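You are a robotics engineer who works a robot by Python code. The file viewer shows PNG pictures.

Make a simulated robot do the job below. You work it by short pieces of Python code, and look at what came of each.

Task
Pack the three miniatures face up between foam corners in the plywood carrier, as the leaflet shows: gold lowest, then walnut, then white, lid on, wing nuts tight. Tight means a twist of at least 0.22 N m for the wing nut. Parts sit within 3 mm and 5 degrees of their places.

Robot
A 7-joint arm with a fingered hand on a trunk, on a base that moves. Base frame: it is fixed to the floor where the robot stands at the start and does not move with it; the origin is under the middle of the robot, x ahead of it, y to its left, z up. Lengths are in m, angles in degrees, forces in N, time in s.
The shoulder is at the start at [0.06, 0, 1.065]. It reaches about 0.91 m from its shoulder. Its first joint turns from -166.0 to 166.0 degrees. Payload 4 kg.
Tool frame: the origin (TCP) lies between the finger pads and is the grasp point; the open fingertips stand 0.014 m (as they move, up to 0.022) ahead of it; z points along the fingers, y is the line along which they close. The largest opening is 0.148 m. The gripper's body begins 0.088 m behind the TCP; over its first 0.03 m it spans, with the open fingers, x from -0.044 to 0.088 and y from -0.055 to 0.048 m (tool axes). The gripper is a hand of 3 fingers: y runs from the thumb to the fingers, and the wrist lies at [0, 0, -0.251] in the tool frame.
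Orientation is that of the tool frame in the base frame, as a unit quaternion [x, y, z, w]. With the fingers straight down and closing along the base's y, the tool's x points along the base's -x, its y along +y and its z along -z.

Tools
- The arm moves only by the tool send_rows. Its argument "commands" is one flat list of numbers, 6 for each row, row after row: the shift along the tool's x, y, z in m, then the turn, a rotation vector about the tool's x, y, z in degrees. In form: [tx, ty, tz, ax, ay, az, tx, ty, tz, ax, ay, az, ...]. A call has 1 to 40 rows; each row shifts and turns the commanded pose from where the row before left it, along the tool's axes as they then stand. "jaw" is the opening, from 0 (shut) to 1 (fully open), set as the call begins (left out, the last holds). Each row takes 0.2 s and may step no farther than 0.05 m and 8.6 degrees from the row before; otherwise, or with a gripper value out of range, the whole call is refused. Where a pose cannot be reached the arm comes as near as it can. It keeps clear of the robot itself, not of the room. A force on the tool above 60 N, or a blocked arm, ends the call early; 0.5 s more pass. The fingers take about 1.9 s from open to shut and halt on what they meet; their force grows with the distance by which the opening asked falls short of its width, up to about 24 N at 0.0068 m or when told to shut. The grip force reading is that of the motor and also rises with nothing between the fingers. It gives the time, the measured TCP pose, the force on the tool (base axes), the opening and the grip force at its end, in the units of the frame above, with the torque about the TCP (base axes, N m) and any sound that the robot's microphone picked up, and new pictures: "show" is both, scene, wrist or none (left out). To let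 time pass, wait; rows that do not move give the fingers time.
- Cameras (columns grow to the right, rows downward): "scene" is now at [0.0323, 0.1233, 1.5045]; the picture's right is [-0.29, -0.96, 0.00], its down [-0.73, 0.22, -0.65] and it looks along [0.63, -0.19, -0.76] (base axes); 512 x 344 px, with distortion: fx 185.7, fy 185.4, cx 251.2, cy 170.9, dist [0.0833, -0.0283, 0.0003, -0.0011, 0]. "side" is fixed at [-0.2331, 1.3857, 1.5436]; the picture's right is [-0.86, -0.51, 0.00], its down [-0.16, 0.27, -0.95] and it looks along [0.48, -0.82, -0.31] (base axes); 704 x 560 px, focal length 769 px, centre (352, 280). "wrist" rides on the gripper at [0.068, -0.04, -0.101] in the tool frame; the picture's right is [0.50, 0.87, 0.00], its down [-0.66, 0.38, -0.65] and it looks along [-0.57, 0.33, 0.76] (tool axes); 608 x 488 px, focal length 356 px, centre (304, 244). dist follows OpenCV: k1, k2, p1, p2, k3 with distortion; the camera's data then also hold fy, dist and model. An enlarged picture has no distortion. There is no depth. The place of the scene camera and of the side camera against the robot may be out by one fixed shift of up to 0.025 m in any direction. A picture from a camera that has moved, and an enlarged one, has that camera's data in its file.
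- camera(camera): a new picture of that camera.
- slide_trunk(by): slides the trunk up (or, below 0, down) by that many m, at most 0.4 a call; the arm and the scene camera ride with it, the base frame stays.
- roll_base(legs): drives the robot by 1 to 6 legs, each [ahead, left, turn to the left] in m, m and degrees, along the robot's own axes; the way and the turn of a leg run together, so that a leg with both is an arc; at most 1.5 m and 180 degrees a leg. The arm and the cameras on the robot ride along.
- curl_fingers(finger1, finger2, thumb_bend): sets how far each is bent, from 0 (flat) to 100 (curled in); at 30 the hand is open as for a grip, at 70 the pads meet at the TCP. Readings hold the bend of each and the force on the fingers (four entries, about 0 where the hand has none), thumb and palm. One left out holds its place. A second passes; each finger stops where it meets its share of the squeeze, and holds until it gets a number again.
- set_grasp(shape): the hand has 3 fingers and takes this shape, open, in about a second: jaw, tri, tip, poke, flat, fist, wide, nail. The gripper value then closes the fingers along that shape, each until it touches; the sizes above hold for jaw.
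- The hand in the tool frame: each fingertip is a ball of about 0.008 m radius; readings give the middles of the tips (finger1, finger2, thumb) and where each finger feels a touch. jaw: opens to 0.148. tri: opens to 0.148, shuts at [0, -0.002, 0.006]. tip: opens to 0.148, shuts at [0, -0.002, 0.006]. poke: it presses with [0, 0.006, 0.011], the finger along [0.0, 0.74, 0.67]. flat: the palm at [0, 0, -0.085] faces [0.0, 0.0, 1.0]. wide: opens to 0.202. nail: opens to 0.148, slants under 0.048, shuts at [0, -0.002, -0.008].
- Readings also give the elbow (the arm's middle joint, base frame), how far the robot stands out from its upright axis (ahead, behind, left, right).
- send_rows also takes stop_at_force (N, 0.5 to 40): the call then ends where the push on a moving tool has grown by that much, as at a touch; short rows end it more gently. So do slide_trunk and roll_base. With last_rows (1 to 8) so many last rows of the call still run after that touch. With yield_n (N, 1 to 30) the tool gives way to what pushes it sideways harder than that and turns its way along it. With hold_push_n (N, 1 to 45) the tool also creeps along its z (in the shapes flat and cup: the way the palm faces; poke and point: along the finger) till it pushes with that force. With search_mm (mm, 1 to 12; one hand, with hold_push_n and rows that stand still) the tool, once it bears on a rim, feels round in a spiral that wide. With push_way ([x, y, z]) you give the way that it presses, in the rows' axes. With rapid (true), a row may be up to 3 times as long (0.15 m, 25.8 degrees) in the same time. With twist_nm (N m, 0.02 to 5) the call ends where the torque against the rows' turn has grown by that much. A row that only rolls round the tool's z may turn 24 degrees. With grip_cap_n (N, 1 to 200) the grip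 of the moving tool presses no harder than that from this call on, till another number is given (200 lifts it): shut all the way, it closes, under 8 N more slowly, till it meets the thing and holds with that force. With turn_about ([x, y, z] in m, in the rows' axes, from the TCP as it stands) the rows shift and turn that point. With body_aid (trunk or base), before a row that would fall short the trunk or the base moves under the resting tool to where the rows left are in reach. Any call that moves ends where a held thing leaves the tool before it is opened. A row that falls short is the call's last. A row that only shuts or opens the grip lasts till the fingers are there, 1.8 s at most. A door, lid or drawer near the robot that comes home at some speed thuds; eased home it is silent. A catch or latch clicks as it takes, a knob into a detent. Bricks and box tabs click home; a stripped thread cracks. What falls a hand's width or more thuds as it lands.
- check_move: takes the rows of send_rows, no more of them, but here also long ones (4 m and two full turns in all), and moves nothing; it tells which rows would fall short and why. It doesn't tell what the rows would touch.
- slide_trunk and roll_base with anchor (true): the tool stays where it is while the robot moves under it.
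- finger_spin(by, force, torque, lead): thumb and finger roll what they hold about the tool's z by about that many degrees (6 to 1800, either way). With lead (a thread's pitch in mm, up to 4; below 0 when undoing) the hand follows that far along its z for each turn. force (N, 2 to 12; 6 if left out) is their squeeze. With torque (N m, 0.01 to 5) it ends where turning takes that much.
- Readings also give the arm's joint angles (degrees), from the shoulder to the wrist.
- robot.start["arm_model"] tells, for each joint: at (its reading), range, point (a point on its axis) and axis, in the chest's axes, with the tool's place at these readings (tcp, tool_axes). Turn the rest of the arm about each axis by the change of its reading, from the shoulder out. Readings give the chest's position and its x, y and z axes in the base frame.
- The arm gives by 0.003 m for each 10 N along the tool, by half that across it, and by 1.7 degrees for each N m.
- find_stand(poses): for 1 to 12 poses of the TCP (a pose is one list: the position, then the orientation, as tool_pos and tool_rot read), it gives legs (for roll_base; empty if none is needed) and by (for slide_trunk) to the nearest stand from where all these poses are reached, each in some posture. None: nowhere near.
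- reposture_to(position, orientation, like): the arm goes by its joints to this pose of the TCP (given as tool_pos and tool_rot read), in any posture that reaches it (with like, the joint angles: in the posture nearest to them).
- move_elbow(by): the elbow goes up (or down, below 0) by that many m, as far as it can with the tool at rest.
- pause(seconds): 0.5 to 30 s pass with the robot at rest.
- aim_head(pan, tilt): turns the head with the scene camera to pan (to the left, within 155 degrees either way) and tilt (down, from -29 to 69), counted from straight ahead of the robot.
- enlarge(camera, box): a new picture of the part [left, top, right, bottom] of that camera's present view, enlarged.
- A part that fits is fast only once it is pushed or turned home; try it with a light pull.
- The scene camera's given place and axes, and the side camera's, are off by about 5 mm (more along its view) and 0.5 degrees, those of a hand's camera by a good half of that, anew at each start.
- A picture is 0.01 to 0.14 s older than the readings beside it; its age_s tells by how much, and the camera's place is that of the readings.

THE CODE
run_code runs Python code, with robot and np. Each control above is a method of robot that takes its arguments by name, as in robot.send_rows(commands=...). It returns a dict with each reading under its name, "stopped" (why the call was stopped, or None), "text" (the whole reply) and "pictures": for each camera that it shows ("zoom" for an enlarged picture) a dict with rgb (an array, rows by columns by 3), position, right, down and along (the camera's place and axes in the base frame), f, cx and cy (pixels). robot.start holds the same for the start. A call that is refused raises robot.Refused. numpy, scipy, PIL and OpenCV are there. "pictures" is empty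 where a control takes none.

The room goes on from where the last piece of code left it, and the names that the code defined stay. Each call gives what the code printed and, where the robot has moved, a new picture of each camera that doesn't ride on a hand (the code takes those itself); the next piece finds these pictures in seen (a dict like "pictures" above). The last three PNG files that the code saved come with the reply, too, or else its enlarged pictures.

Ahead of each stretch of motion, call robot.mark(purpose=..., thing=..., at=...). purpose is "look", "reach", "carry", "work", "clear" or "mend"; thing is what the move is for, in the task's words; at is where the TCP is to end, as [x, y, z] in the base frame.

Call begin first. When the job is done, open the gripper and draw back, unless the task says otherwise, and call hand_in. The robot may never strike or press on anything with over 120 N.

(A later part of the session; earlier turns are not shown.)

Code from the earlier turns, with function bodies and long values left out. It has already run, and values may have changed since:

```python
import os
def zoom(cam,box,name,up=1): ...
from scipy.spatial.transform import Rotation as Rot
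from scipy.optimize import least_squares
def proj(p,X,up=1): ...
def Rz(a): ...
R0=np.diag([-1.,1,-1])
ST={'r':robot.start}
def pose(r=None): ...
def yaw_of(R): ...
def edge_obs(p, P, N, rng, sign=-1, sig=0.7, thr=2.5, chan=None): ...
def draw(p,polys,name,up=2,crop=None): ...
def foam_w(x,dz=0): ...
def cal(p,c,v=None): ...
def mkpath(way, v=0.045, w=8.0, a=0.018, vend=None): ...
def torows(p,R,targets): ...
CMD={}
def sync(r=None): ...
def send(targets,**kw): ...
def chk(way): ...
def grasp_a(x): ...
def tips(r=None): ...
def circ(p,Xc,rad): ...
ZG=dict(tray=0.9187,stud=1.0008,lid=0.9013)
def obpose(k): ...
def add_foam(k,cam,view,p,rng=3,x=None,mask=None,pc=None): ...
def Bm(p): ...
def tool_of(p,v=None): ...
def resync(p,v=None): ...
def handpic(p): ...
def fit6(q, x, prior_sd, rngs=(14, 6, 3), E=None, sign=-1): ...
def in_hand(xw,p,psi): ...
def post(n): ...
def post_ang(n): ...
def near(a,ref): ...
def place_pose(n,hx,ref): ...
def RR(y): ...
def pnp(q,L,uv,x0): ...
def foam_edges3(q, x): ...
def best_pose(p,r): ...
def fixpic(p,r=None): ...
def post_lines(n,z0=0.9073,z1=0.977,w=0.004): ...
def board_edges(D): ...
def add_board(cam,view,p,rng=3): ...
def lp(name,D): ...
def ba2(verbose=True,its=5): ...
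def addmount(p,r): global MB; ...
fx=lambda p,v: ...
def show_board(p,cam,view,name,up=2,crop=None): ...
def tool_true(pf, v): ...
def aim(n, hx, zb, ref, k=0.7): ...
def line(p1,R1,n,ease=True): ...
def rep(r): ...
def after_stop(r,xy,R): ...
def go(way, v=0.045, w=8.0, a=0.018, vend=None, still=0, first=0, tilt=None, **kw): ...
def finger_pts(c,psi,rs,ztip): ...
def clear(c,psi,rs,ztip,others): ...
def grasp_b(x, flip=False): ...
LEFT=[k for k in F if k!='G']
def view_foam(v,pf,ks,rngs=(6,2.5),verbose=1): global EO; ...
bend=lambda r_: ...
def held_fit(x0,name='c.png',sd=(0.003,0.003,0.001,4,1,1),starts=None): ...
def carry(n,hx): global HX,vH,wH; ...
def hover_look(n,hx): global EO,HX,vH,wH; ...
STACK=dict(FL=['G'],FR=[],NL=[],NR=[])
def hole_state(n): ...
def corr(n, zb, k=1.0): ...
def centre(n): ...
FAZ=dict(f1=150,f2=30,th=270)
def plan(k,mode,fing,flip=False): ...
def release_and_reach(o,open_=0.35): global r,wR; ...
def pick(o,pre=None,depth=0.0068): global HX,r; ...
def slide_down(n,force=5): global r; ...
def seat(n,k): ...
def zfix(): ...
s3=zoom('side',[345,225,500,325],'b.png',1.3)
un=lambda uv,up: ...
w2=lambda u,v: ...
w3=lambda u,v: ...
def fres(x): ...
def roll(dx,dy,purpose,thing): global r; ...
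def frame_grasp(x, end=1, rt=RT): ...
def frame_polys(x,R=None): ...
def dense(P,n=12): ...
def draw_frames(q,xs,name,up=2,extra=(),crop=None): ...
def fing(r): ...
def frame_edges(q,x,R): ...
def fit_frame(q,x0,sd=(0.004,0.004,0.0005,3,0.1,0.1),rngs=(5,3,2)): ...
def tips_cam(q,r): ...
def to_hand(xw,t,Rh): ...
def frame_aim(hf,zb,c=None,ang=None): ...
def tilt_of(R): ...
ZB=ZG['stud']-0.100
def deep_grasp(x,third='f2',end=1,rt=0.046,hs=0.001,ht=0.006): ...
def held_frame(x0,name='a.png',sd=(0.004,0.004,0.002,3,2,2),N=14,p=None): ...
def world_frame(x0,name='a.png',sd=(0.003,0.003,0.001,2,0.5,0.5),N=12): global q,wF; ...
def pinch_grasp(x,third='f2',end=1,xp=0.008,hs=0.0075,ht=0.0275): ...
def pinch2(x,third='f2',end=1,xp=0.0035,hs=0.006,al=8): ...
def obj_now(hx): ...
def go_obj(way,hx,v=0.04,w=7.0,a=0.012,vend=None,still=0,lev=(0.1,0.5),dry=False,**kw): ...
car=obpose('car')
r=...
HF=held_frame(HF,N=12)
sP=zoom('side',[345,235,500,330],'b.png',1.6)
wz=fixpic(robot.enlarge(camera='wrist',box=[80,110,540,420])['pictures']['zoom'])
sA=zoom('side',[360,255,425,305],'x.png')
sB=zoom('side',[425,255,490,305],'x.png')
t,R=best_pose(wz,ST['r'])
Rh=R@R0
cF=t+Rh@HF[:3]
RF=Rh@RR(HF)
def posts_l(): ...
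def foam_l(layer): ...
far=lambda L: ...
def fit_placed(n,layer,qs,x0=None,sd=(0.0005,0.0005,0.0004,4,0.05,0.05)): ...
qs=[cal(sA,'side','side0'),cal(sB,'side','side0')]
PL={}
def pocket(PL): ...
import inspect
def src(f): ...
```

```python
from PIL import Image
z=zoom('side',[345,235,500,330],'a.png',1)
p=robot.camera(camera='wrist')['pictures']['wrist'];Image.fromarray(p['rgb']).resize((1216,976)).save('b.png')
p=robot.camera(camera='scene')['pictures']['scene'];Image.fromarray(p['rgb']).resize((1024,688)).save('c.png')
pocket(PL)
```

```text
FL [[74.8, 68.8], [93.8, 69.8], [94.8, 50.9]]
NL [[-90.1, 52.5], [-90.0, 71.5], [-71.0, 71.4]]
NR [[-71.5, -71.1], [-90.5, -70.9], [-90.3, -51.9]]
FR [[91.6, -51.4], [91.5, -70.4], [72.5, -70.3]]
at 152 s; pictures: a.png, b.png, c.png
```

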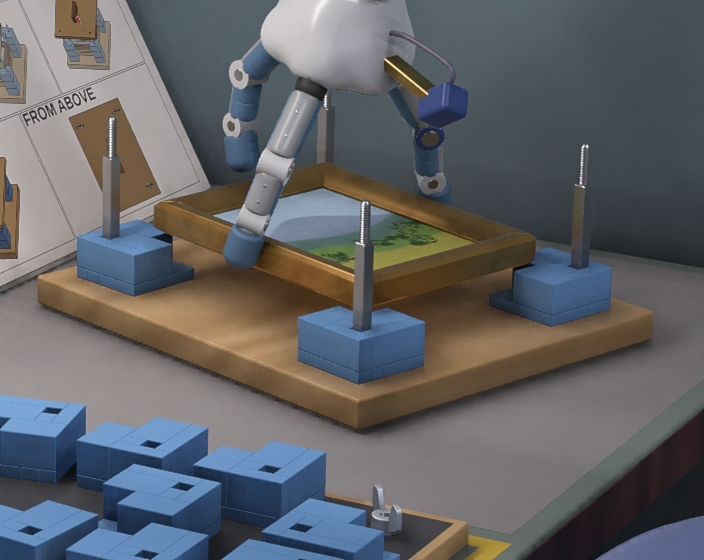

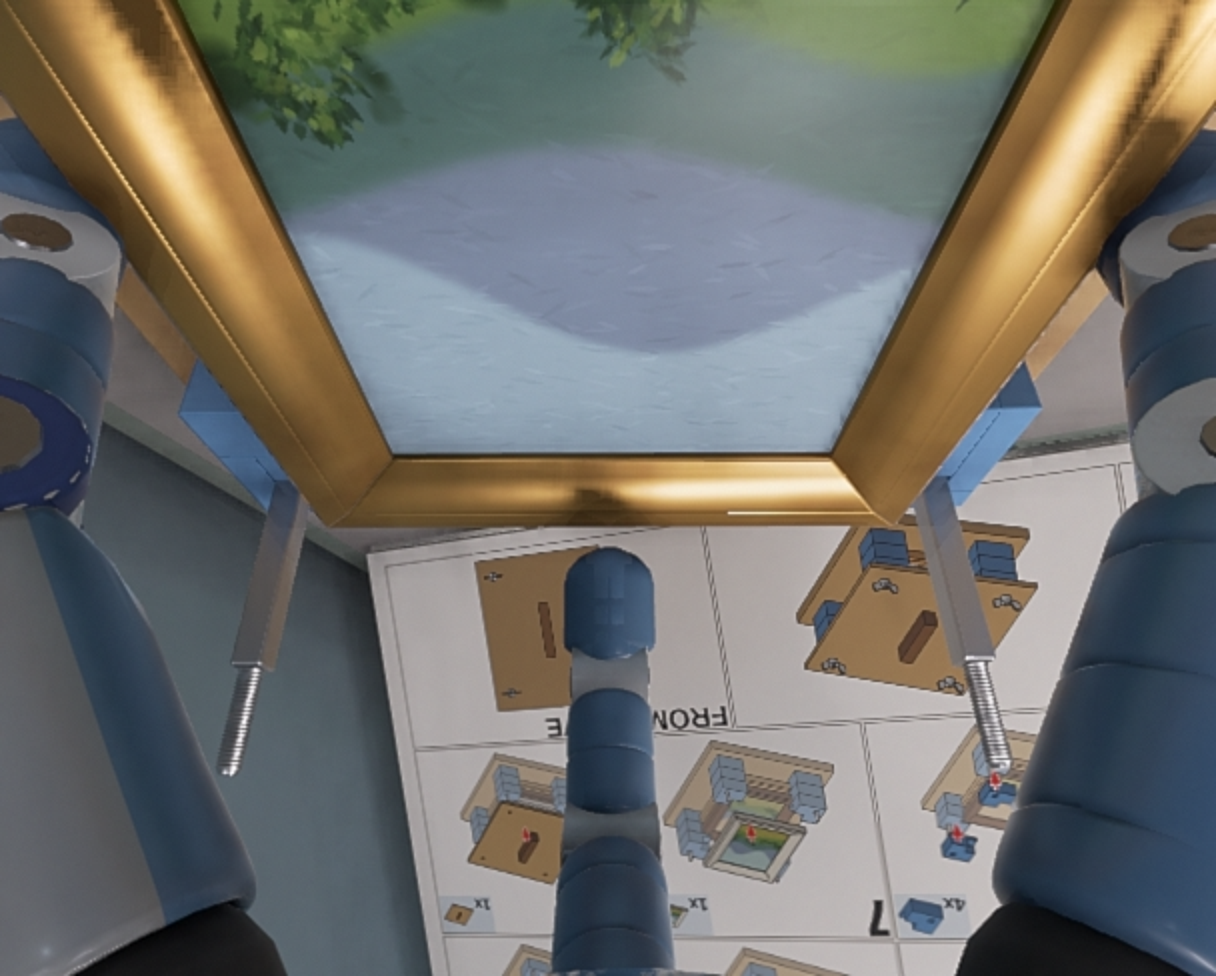

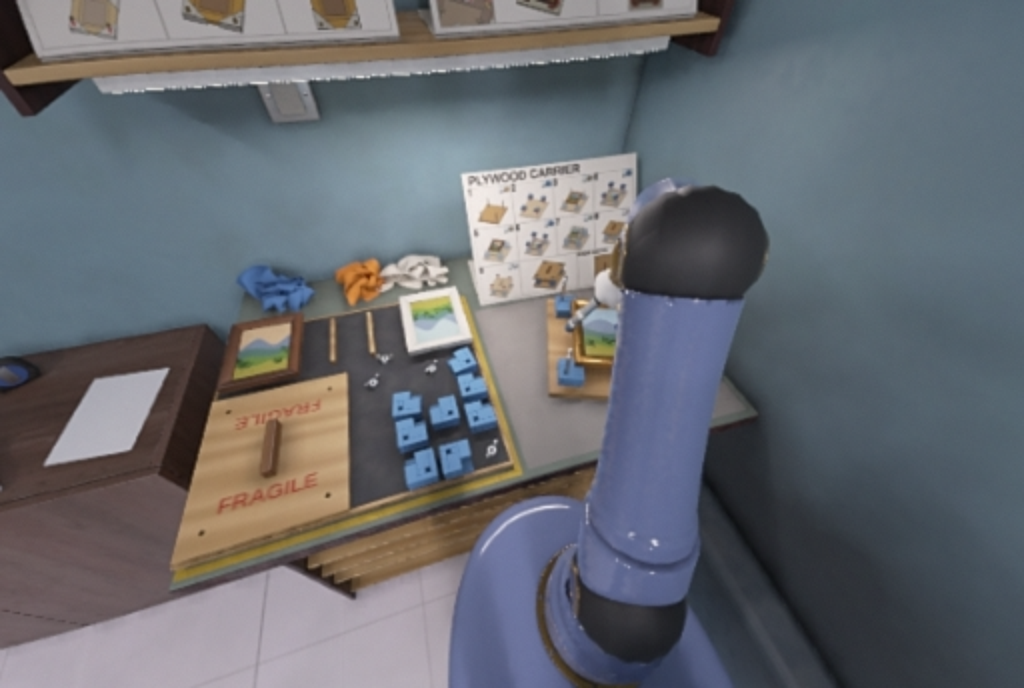

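```python
car=obpose('car');Rc=Rz(car[3])
def carf(x):
    x=np.r_[x,0,0][:6];return np.round((x[:3]-np.r_[car[:2],ZB])@Rc*1000,2),np.round(np.degrees(Rot.from_matrix(Rc.T@RR(x)).as_rotvec()),2)
def side_frame(x0,name='a.png',box=[345,235,500,330]):
    z=robot.enlarge(camera='side',box=box)['pictures']['zoom'];q=cal(z,'side','side0');x0=np.r_[x0,0,0][:6]
    E=frame_edges(q,x0,RR(x0));o=fit6(q,x0,(0.001,0.001,0.002,1,1.5,1.5),(6,3,2),E,sign=0)
    if name: draw_frames(q,[(o[0],RR(o[0]))],name,1.6,extra=posts_l() if callable(posts_l) else posts_l)
    return o
c,Ro=obj_now(HF);p,R=pose();Rh=R@R0
def x6(c,Ro):
    a_=np.degrees(np.arctan2(Ro[1,0],Ro[0,0]));tl=np.degrees(Rot.from_matrix(Ro@Rz(-a_)).as_rotvec());return np.r_[c,a_,tl[:2]]
xm=x6(p+Rh@HF[:3],Rh@RR(HF));print('from readings',carf(xm))
o=side_frame(xm);print('side',carf(o[0]),o[1:3])
HF2=held_frame(HF,'b.png');print(HF)
wz=fixpic(robot.camera(camera='wrist')['pictures']['wrist']);qz=cal(wz,'wrist');draw(qz,posts_l() if callable(posts_l) else posts_l,'c.png',2)
```

```text
from readings (array([ 1.42, -0.26, 30.38]), array([ 0.4 , -1.45, -0.34]))
side (array([ 1.22, -0.49, 29.69]), array([ 0.17, -1.19, -0.09])) (np.int64(97), np.float64(0.17875863775548237))
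frame in hand [-41.2 -24.  -10.5] [29.89 -9.31 16.05] 123 / 135 0.34
[-0.043  -0.0241 -0.0084 30.0527 -9.1901 16.2585]
at 152 s; pictures: a.png, b.png, c.png
```

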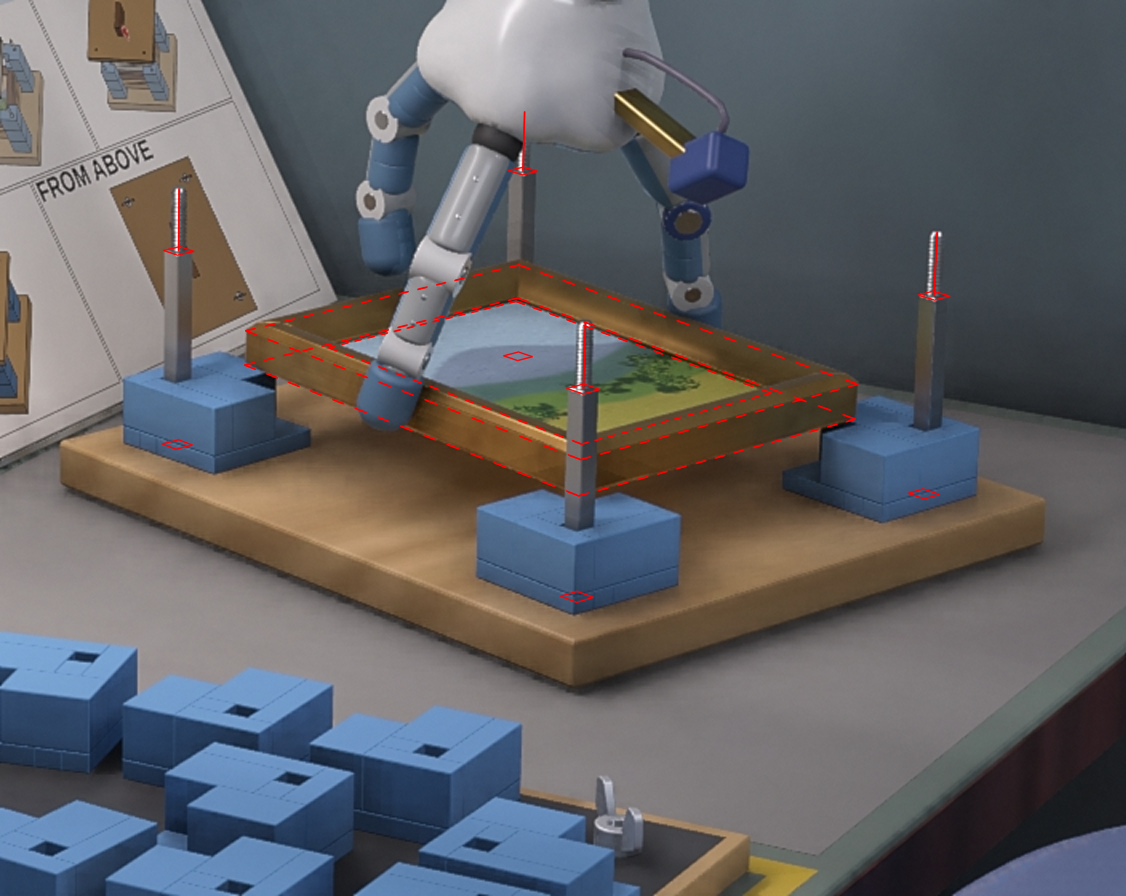

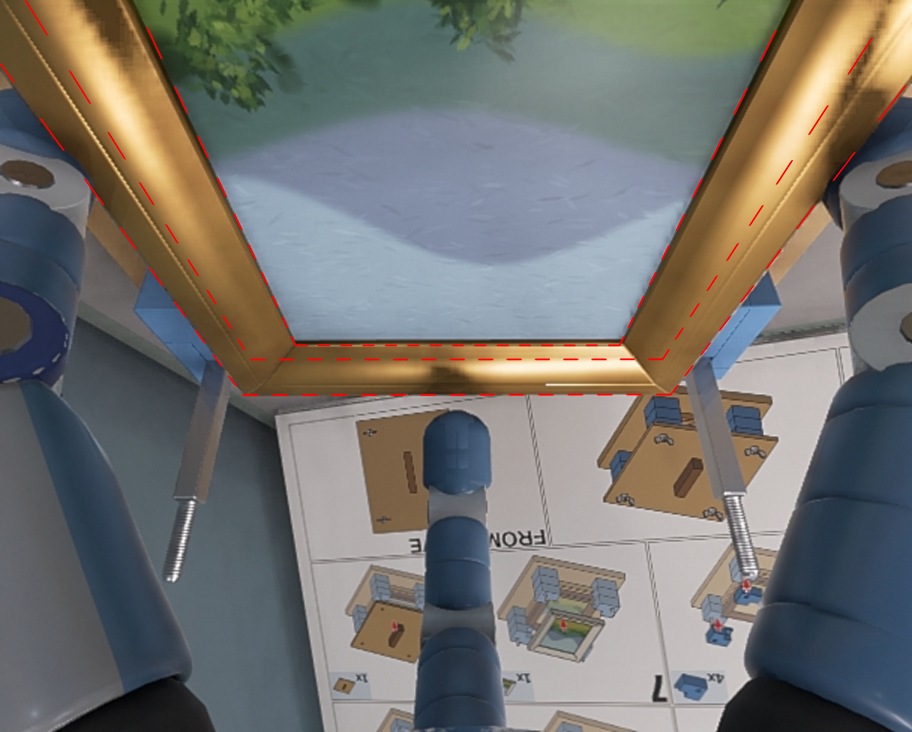

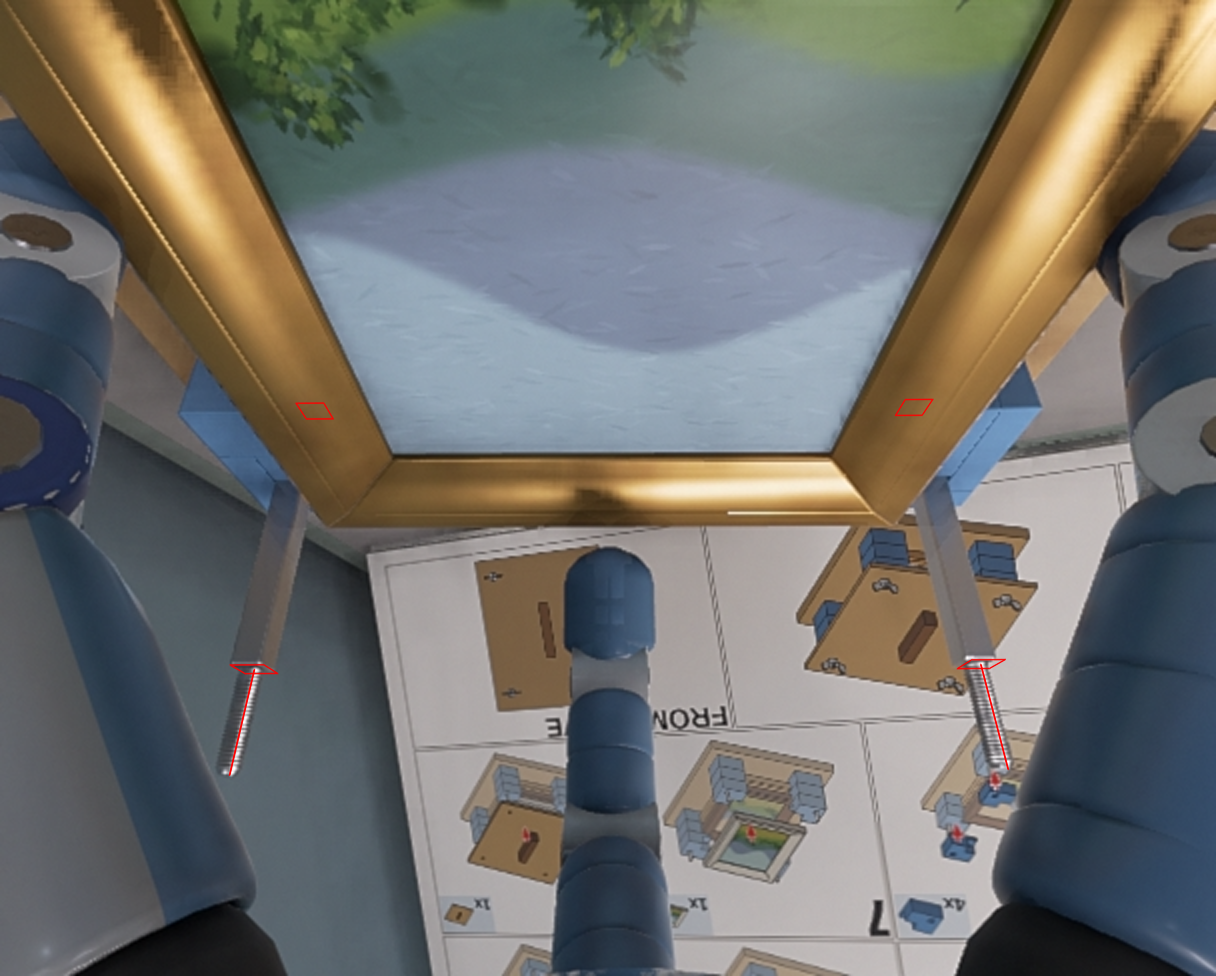

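```python
def Tcar(xyz,rv):
    T=np.eye(4);T[:3,:3]=Rc@Rot.from_rotvec(np.radians(rv)).as_matrix();T[:3,3]=np.r_[car[:2],ZB]+Rc@(np.array(xyz,float)/1000);return T
def Tcmd():
    T=np.eye(4);T[:3,:3]=CMD['R'];T[:3,3]=CMD['p'];return T
def link(xyz,rv):
    global LK
    LK=np.linalg.inv(Tcar(xyz,rv))@Tcmd()
def tgt(xyz,rv=(0,0,0)):
    T=Tcar(xyz,rv)@LK;return (T[:3,3],T[:3,:3])
link((1.3,-0.1,30.0),(0.3,-1.3,-0.2))
W=[((1.3,-1.2,29.2),(-0.8,-0.5,0)),((1.3,-2.0,27.5),(-1.8,0,0)),((1.3,-2.0,24.5),(-1.8,0,0)),((0.8,-0.5,24.3),(-1.8,0,0)),((0.5,0.3,24.2),(-1.7,0,0)),((0.5,0.2,23.0),(-0.8,0,0)),((0.5,0,21),(0,0,0))]
W+=[((0.4,0,z),(0,0,0)) for z in (17,12.5,8.5,6,4.5)]
tg=[tgt(*w) for w in W]
robot.mark(purpose='carry',thing='gold miniature',at=[float(v) for v in tg[-1][0]])
def send_f(tg,force,**kw):
    global r
    r=robot.send_rows(commands=torows(CMD['p'],CMD['R'],tg),stop_at_force=force,**kw);ST['r']=r
    if r['stopped']:
        i=int(np.argmin([abs(t[0][2]-r['tool_pos'][2]-0.001) for t in tg]));after_stop(r,tg[i][0],tg[i][1])
    else: CMD['p']=np.array(tg[-1][0]);CMD['R']=tg[-1][1];CMD['y']=yaw_of(tg[-1][1])
    rep(r);return r
r=send_f(tg,6)
p,R=pose();Rh=R@R0;xm=x6(p+Rh@HF[:3],Rh@RR(HF));print('from readings',carf(xm));o=side_frame(xm);print('side',carf(o[0]),o[1:3]);HF2=held_frame(HF,'b.png')
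```

```text
t 155.5 stop stopped in row 12: the force on the tool changed by as much as was asked; the commanded pose now lies on the row's line, as far along as the tool got p [ 0.6477 -0.4069  0.9323] err [ 0.2 -3.   0. ] rot [0.39 0.06 0.18] F [0.1, -0.3, 0.7] T [0.13, -0.05, 0.0] gap 0.1221 ff [19.3, 0.0, 0.0, 0.0, 19.0, 0.0]
from readings (array([ 0.23, -2.78,  8.32]), array([0.32, 0.3 , 0.32]))
side (array([ 1.01, -1.97,  7.76]), array([0.17, 0.28, 0.09])) (np.int64(87), np.float64(0.23173507874221955))
frame in hand [-41.9 -24.4 -10.5] [29.82 -8.61 15.1 ] 113 / 135 0.27
at 155 s; pictures: scene, side, a.png, b.png
```

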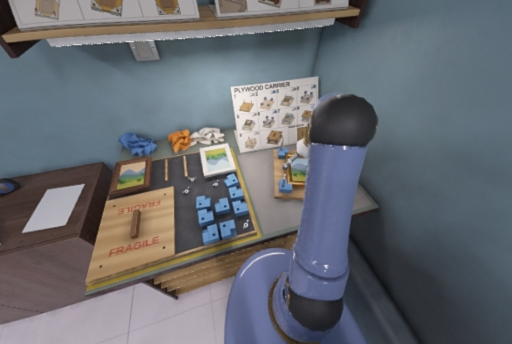

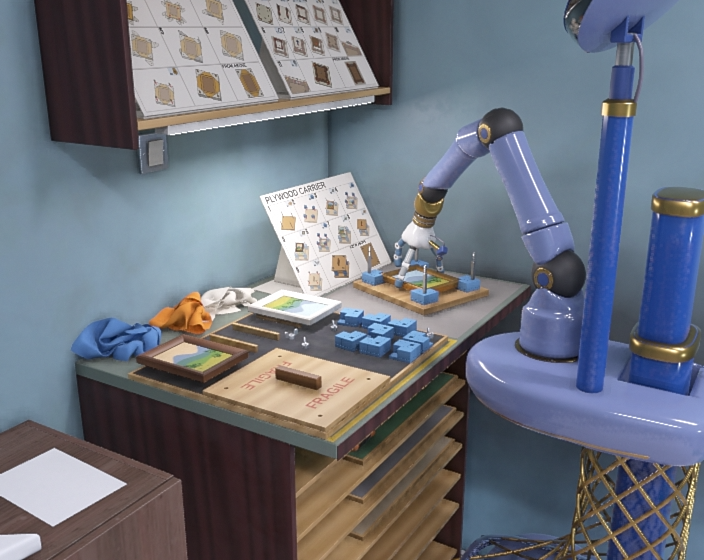

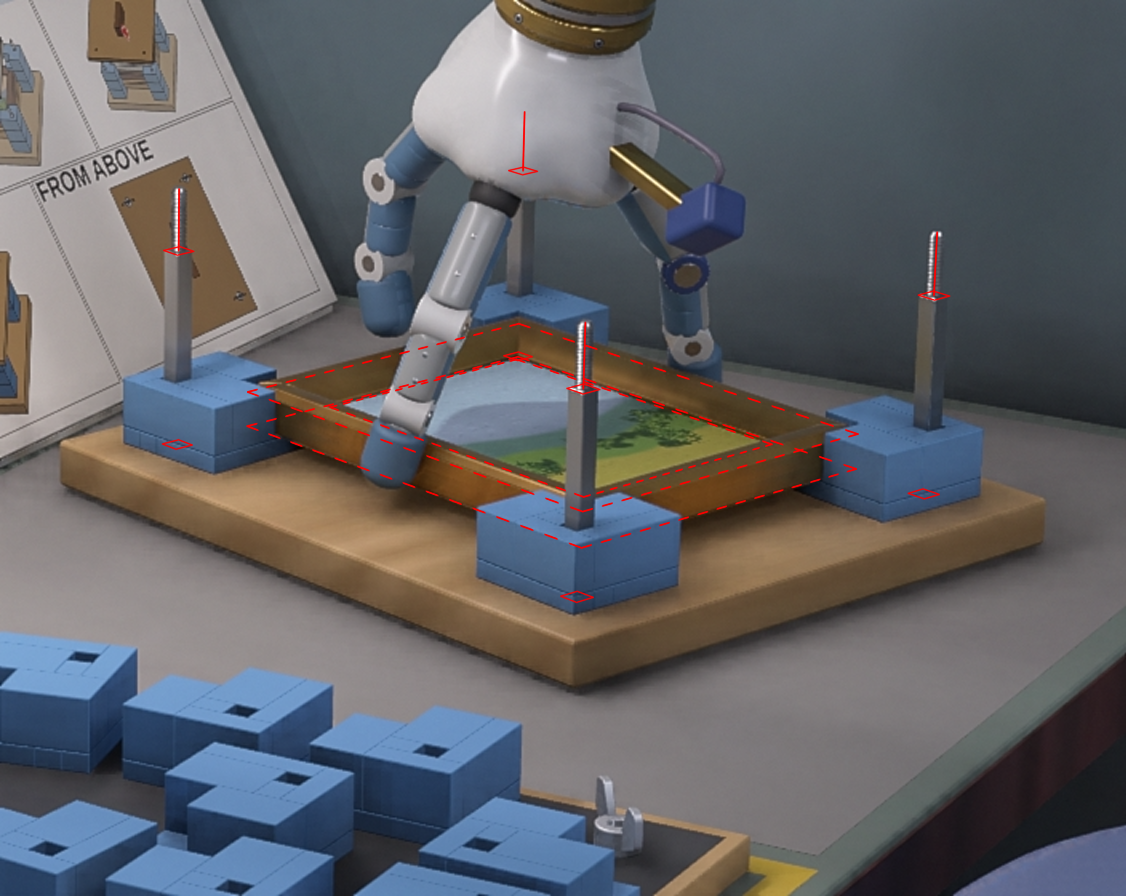

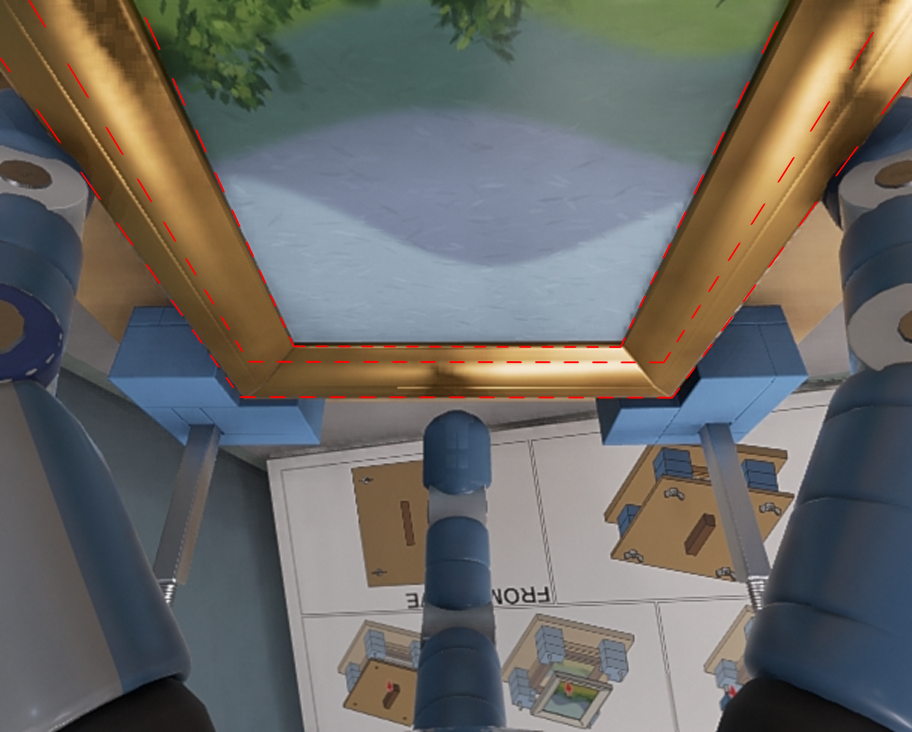

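```python
z=robot.enlarge(camera='side',box=[345,235,500,330])['pictures']['zoom'];qs=cal(z,'side','side0')
PL={n:fit_placed(n,0,[qs]) for n in ('FL','NL','NR','FR')};pocket(PL)
zoom('wrist',[380,180,560,320],'a.png',1);zoom('wrist',[50,180,230,320],'b.png',1)
zoom('side',[350,265,420,315],'c.png',1)
```

```text
FL off mm [0.11 1.95 0.46] ang 1.8 34
NL off mm [-0.56  0.09 -0.45] ang -0.4 54
NR off mm [-1.17  0.03 -0.23] ang -0.4 41
FR off mm [2.91 0.06 0.45] ang 14.1 20
FL [[72.0, 71.8], [91.0, 72.4], [91.6, 53.4]]
NL [[-91.8, 51.8], [-91.6, 70.8], [-72.6, 70.7]]
NR [[-73.0, -71.7], [-92.0, -71.5], [-91.9, -52.5]]
FR [[85.4, -56.2], [90.1, -74.6], [71.6, -79.3]]
at 155 s; pictures: a.png, b.png, c.png
```

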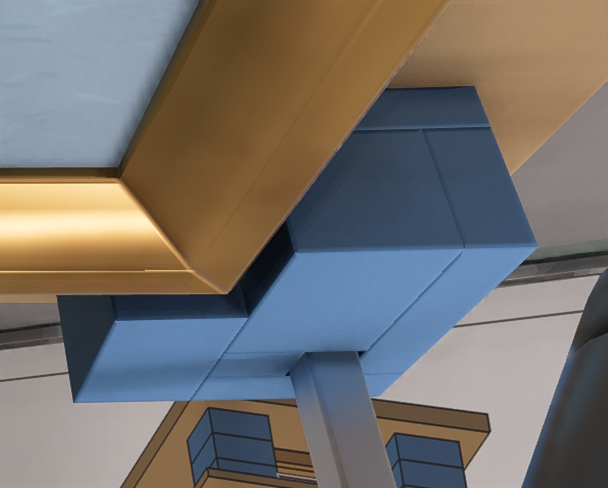

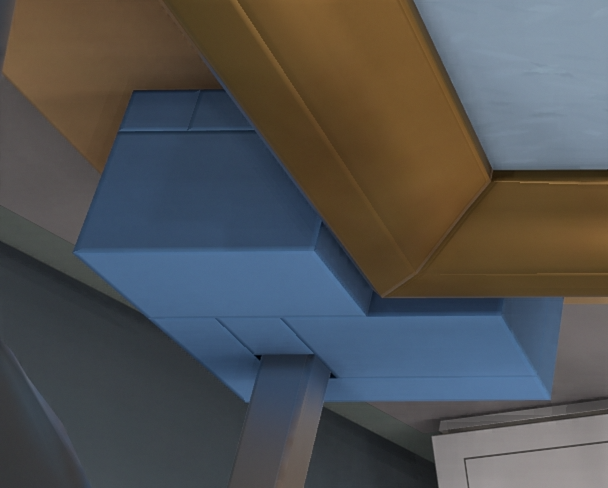

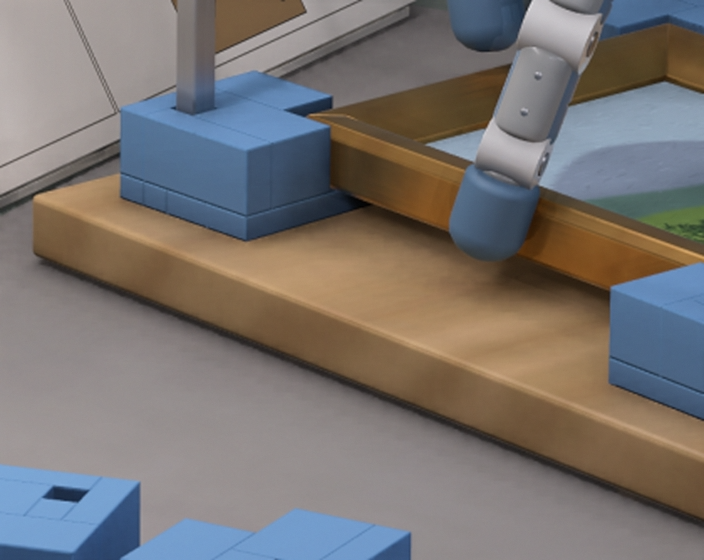

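```python
d=Rc@np.array([-0.0005,0.0016,-0.0014])
robot.mark(purpose='carry',thing='gold miniature',at=[float(v) for v in CMD['p']+d])
r=send([(CMD['p']+d*0.5,CMD['R']),(CMD['p']+d,CMD['R'])]);rep(r)
p,R=pose();Rh=R@R0;xm=x6(p+Rh@HF[:3],Rh@RR(HF));print('from readings',carf(xm));o=side_frame(xm);print('side',carf(o[0]),o[1:3]);HF2=held_frame(HF,'b.png')
```

```text
t 156.4 stop None p [ 0.6484 -0.4035  0.933 ] err [ 0.8 -1.2  2.1] rot [0.29 0.11 0.16] F [0.2, -1.9, 2.9] T [0.12, 0.07, 0.16] gap 0.1226 ff [18.7, 0.1, 0.1, 0.1, 19.7, 0.0]
from readings (array([-0.3 ,  0.62,  9.03]), array([0.21, 0.31, 0.3 ]))
side (array([-0.84,  0.09,  8.29]), array([0.27, 0.3 , 0.11])) (np.int64(88), np.float64(0.2539711415760071))
frame in hand [-41.5 -25.  -10.2] [29.52 -8.63 14.97] 117 / 135 0.29
at 156 s; pictures: scene, side, a.png, b.png
```

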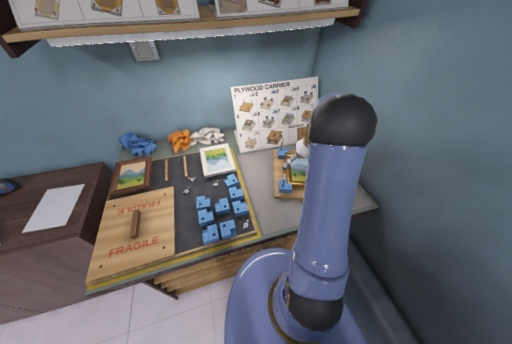

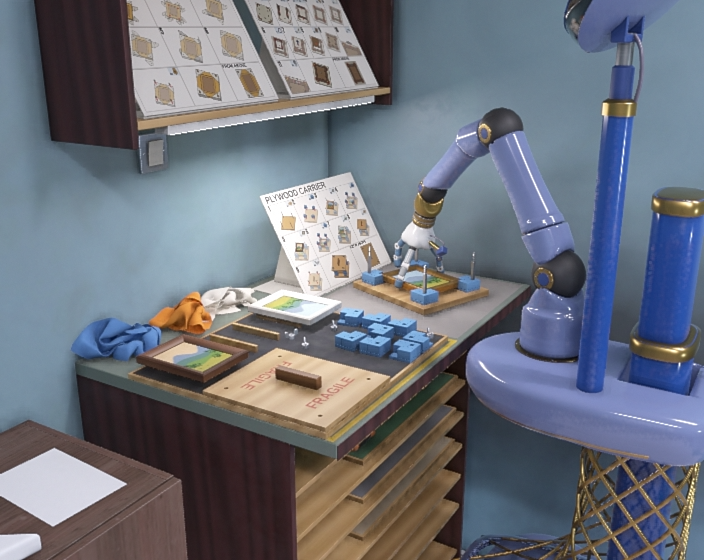

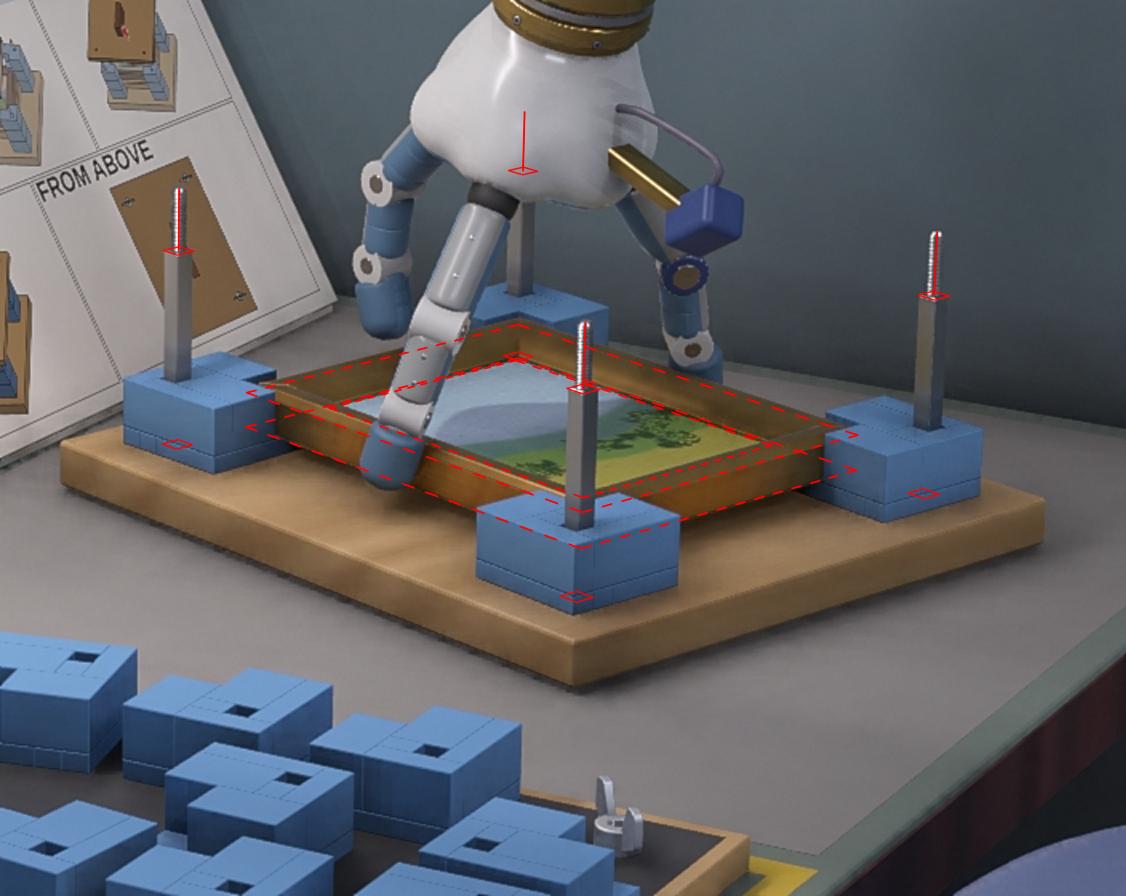

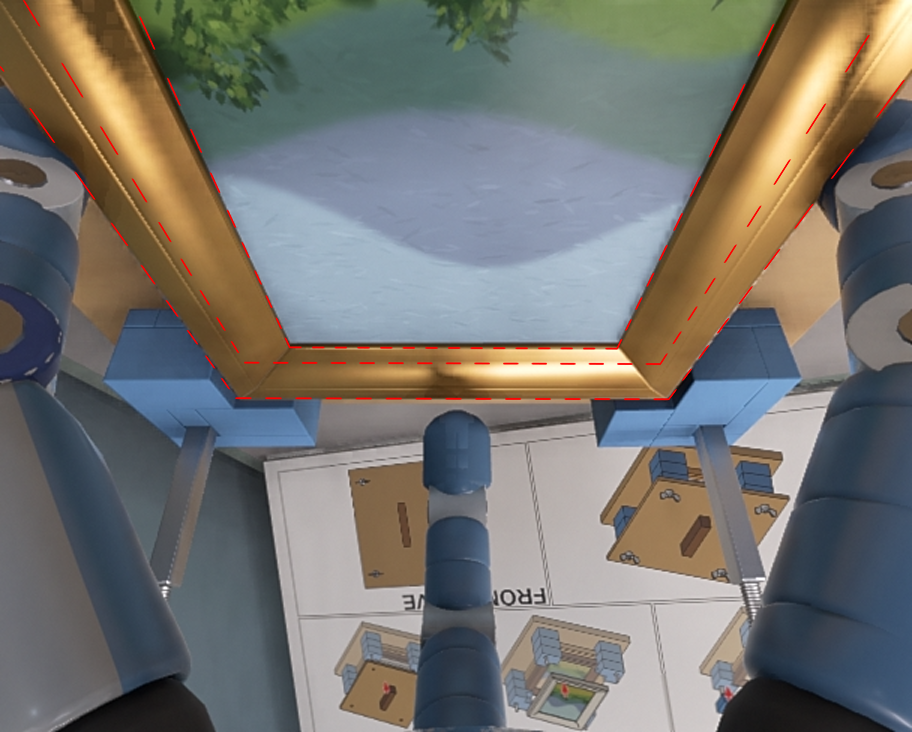

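```python
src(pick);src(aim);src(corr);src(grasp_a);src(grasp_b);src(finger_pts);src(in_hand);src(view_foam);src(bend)
for k in LEFT: print(k,np.round(obpose(k),4))
for n in STACK: print(n,post(n),post_ang(n))
```

```text
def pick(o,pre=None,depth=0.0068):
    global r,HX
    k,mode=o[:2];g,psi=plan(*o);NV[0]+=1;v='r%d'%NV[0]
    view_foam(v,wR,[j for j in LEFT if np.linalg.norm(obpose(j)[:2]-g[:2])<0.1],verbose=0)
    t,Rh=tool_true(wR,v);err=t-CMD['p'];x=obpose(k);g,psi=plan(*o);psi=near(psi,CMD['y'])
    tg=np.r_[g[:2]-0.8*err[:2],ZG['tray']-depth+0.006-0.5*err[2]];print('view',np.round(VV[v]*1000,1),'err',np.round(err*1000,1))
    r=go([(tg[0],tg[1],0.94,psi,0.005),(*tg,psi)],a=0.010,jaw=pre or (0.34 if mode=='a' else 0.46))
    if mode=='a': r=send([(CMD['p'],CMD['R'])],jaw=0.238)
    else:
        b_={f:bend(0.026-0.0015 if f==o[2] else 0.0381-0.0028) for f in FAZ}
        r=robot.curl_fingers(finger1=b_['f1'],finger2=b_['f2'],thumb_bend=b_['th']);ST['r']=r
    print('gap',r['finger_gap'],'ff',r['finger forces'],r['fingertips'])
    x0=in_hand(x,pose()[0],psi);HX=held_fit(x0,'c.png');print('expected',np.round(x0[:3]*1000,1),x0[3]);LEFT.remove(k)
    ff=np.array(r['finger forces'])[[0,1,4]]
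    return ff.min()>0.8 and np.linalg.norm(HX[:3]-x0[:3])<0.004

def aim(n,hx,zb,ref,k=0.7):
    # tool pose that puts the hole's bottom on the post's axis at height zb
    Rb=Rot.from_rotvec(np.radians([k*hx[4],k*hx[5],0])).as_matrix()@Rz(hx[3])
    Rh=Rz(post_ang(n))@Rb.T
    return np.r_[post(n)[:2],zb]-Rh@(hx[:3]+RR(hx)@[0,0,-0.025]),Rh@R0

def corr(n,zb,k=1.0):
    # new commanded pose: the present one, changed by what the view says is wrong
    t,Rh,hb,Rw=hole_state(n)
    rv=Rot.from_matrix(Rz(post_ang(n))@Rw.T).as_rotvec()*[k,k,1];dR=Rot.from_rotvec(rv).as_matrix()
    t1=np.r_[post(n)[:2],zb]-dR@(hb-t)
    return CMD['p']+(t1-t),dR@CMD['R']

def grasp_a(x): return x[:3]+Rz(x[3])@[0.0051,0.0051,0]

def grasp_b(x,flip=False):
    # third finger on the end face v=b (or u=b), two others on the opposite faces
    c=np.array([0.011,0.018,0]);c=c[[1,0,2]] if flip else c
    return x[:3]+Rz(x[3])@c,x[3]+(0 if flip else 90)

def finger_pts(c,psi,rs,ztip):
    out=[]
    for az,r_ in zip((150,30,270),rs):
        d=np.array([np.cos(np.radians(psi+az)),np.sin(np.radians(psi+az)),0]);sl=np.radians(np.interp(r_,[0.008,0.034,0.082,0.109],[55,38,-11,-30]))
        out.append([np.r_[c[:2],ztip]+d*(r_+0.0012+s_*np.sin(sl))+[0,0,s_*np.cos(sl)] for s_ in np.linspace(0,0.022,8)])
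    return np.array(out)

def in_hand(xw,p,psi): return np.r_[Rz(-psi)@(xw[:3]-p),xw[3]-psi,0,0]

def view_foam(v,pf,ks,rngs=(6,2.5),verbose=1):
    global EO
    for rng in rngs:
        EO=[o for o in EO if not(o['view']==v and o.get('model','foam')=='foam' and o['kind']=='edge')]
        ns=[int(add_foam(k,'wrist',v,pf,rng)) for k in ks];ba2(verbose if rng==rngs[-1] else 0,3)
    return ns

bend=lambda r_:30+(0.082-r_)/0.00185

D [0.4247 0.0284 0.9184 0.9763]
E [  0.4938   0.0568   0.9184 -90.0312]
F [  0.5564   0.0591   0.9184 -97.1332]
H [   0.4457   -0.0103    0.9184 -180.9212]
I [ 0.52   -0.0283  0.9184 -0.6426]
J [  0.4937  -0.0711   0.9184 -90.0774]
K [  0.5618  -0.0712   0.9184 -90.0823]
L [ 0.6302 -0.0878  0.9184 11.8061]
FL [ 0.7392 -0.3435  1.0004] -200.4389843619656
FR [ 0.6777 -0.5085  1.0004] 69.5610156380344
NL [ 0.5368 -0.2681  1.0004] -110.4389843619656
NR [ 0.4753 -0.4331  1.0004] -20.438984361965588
at 156 s; pictures: none, as the robot has not moved
```

```python
def opts(k,n,others):
    x=obpose(k)
    for o in [(k,'a',f) for f in FAZ]+[(k,'b',f,fl) for f in FAZ for fl in (False,True)]:
        g,psi=plan(*o);pp=near(psi+post_ang(n)-x[3],-90)
        j=0.34 if o[1]=='a' else 0.46;r_=0.148*j/2+0.008
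        c=clear(g,psi,[r_]*3,ZG['tray']-0.0068,others)
        if min(list(c.values())+[9])<0: continue
        az=lambda p:np.degrees(np.arctan2(p[1]+0.16,p[0]-0.178))
        print('  ',o,'psi %.0f -> %.0f'%(psi,pp),'q7 %.0f -> %.0f'%(-87+az(g)-psi,-87+az(post(n))-pp),'cam az %.0f'%((210+pp)%360),c)
rem=list(LEFT)
for k,n in [('H','FL'),('D','FR'),('E','NL'),('F','NR'),('I','FR'),('J','FL'),('K','NL'),('L','NR')]:
    rem.remove(k);print(k,n);opts(k,n,rem)
```

```text
H FL
   ('H', 'b', 'f1', False) psi -241 -> -260 q7 181 -> 155 cam az 310 {}
   ('H', 'b', 'f2', False) psi -121 -> -140 q7 61 -> 35 cam az 70 {}
   ('H', 'b', 'th', False) psi -1 -> -20 q7 -59 -> -85 cam az 190 {}
D FR
   ('D', 'a', 'f1') psi -104 -> -35 q7 55 -> -86 cam az 175 {}
   ('D', 'a', 'f2') psi 16 -> 85 q7 -65 -> -206 cam az 295 {}
   ('D', 'a', 'th') psi -224 -> -155 q7 175 -> 34 cam az 55 {}
E NL
   ('E', 'a', 'f1') psi -195 -> -215 q7 141 -> 112 cam az 355 {(0, 'F'): np.float64(0.5), (0, 'I'): np.float64(4.2)}
   ('E', 'a', 'f2') psi -75 -> -95 q7 21 -> -8 cam az 115 {(1, 'F'): np.float64(0.5), (1, 'I'): np.float64(4.2)}
   ('E', 'a', 'th') psi 45 -> 25 q7 -99 -> -128 cam az 235 {(2, 'F'): np.float64(0.5), (2, 'I'): np.float64(4.2)}
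F NR
   ('F', 'a', 'f1') psi -202 -> -125 q7 144 -> -4 cam az 85 {}
   ('F', 'a', 'f2') psi -82 -> -5 q7 24 -> -124 cam az 205 {}
   ('F', 'a', 'th') psi 38 -> -245 q7 -96 -> 116 cam az 325 {}
I FR
   ('I', 'b', 'f1', False) psi -61 -> 10 q7 -3 -> -131 cam az 220 {}
   ('I', 'b', 'f2', False) psi 59 -> -230 q7 -123 -> 109 cam az 340 {}
   ('I', 'b', 'th', False) psi -181 -> -110 q7 117 -> -11 cam az 100 {}
J FL
   ('J', 'a', 'f1') psi -195 -> 55 q7 123 -> -160 cam az 265 {}
   ('J', 'a', 'f2') psi -75 -> -185 q7 3 -> 80 cam az 25 {}
   ('J', 'a', 'th') psi 45 -> -65 q7 -117 -> -40 cam az 145 {}
K NL
   ('K', 'a', 'f1') psi -195 -> -215 q7 120 -> 112 cam az 355 {}
   ('K', 'a', 'f2') psi -75 -> -95 q7 0 -> -8 cam az 115 {}
   ('K', 'a', 'th') psi 45 -> 25 q7 -120 -> -128 cam az 235 {}
L NR
   ('L', 'a', 'f1') psi -93 -> -125 q7 16 -> -4 cam az 85 {}
   ('L', 'a', 'f2') psi 27 -> -5 q7 -104 -> -124 cam az 205 {}
   ('L', 'a', 'th') psi -213 -> -245 q7 136 -> 116 cam az 325 {}
   ('L', 'b', 'f1', False) psi -48 -> -80 q7 -27 -> -49 cam az 130 {}
   ('L', 'b', 'f1', True) psi -138 -> -170 q7 62 -> 41 cam az 40 {}
   ('L', 'b', 'f2', False) psi 72 -> 40 q7 -147 -> -169 cam az 250 {}
   ('L', 'b', 'f2', True) psi -18 -> -50 q7 -58 -> -79 cam az 160 {}
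   ('L', 'b', 'th', False) psi -168 -> -200 q7 93 -> 71 cam az 10 {}
   ('L', 'b', 'th', True) psi -258 -> 70 q7 182 -> -199 cam az 280 {}
at 156 s; pictures: none, as the robot has not moved
```

```python
SC={'k':0.148/0.202}
_send=send
def send(targets,**kw):
    if kw.get('jaw') is not None: kw['jaw']=float(min(1,kw['jaw']*SC['k']))
    return _send(targets,**kw)
o=('H','b','th',False);g,psi=plan(*o);p0=CMD['p'].copy()
robot.mark(purpose='clear',thing='gold miniature',at=[float(p0[0]),float(p0[1]),float(p0[2]+0.035)])
r=send([(p0,CMD['R'])]+line(p0+[0,0,0.035],CMD['R'],3),jaw=0.87/SC['k']);rep(r);fing(r)
o_=side_frame(xm);print('side',carf(o_[0]),o_[1:3])
print(CMD['y'],psi,g)
```

```text
t 160.1 stop None p [ 0.6486 -0.4031  0.9658] err [ 1.  -0.8 -0.1] rot [0.44 0.16 0.18] F [0.1, -0.1, 0.2] T [-0.01, 0.03, 0.01] gap 0.1753 ff [0.0, 0.1, 0.1, 0.0, 0.0, 0.0]
bend [18.0, 18.0, 12.0] r [0.0957, 0.0962, 0.0961] [[0.083, 0.0477, -0.0037], [-0.0832, 0.0482, -0.0027], [-0.001, -0.0961, -0.0027]] ff [0.0, 0.1, 0.1, 0.0, 0.0, 0.0] None
side (array([-0.92,  0.05,  8.3 ]), array([0.29, 0.32, 0.15])) (np.int64(93), np.float64(0.26210037978224576))
-51.67387654174076 -0.9211523073421404 [ 0.4345 -0.0281  0.9184]
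at 160 s; pictures: scene, side, a.png
```

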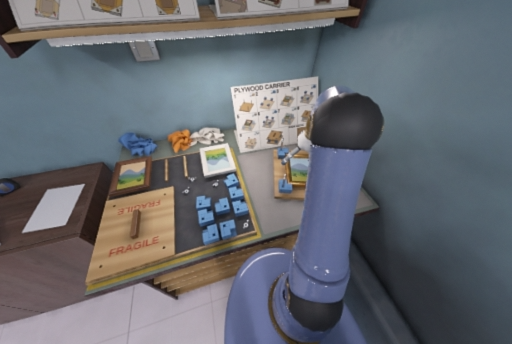

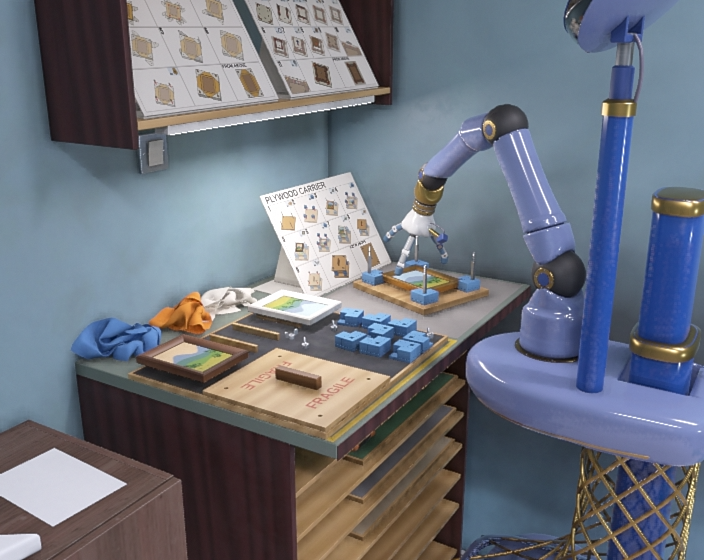

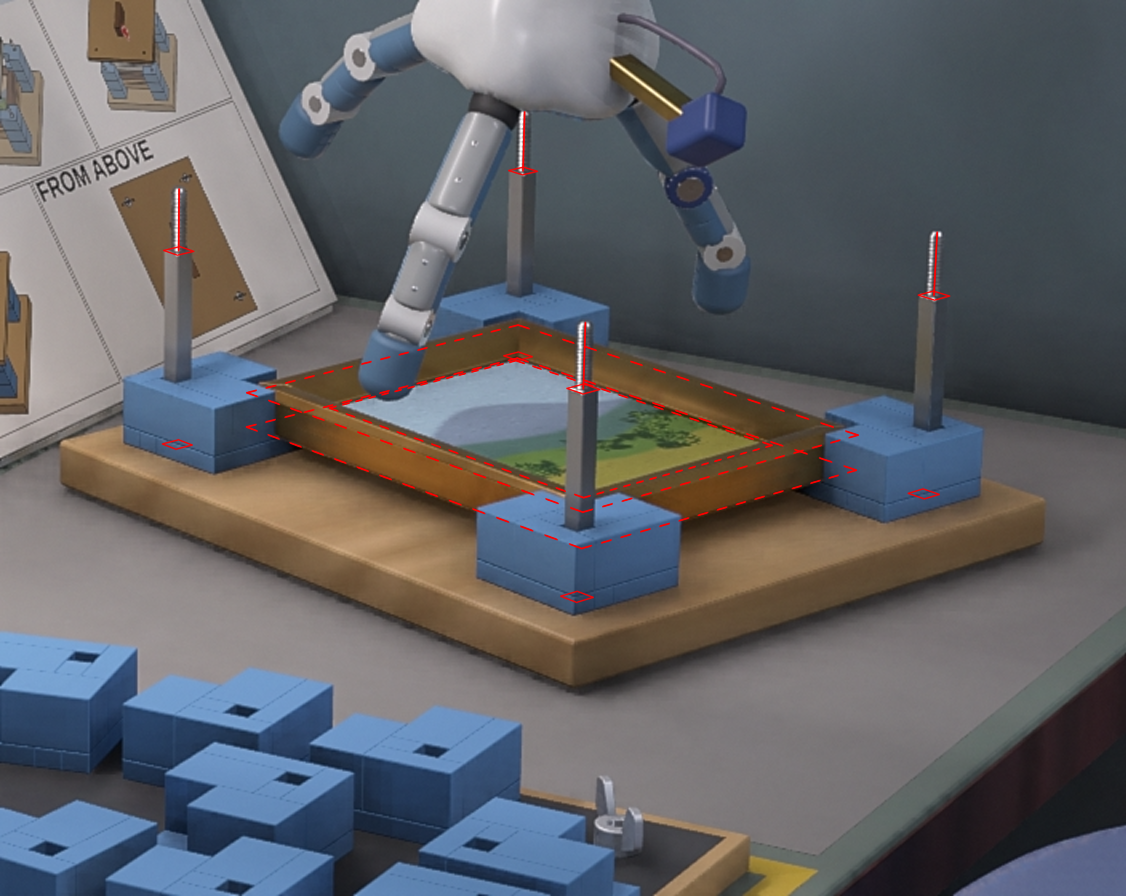

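```python
p0=CMD['p'].copy();y0=CMD['y']
robot.mark(purpose='reach',thing='foam corner',at=[float(g[0]),float(g[1]),0.918])
m=g[:2]+(p0[:2]-g[:2])*0.15
way=[(p0[0],p0[1],1.06,y0,0.035),(m[0],m[1],1.04,psi+(y0-psi)*0.1,0.08),(g[0],g[1],0.985,psi,0.02),(g[0],g[1],0.955,psi)]
chk(way)
r=go(way,jaw=0.46,grip_cap_n=10);fing(r)
wR=fixpic(robot.camera(camera='wrist')['pictures']['wrist'])
draw(cal(wR,'wrist'),[foam_w(obpose(k)) for k in LEFT if np.linalg.norm(obpose(k)[:2]-g[:2])<0.1],'a.png',1.5)
```

```text
every row is in reach
fingertips at the last pose, as now bent (base frame): [[0.353, 0.02, 0.958], [0.519, 0.017, 0.958], [0.434, -0.126, 0.958]]
t 163.8 stop None p [ 0.4347 -0.0296  0.9532] err [ 0.2 -1.5 -1.8] rot [-0.   -0.11  0.12] F [-0.4, 0.5, 0.1] T [-0.01, 0.02, 0.0] gap 0.0676 ff [0.0, 0.1, 0.0, 0.0, 0.0, 0.0]
bend [52.0, 52.0, 52.0] r [0.0424, 0.0418, 0.0416] [[0.0365, 0.0216, 0.0052], [-0.0361, 0.021, 0.0058], [0.0, -0.0416, 0.0061]] ff [0.0, 0.1, 0.0, 0.0, 0.0, 0.0] None
at 164 s; pictures: scene, side, a.png
```

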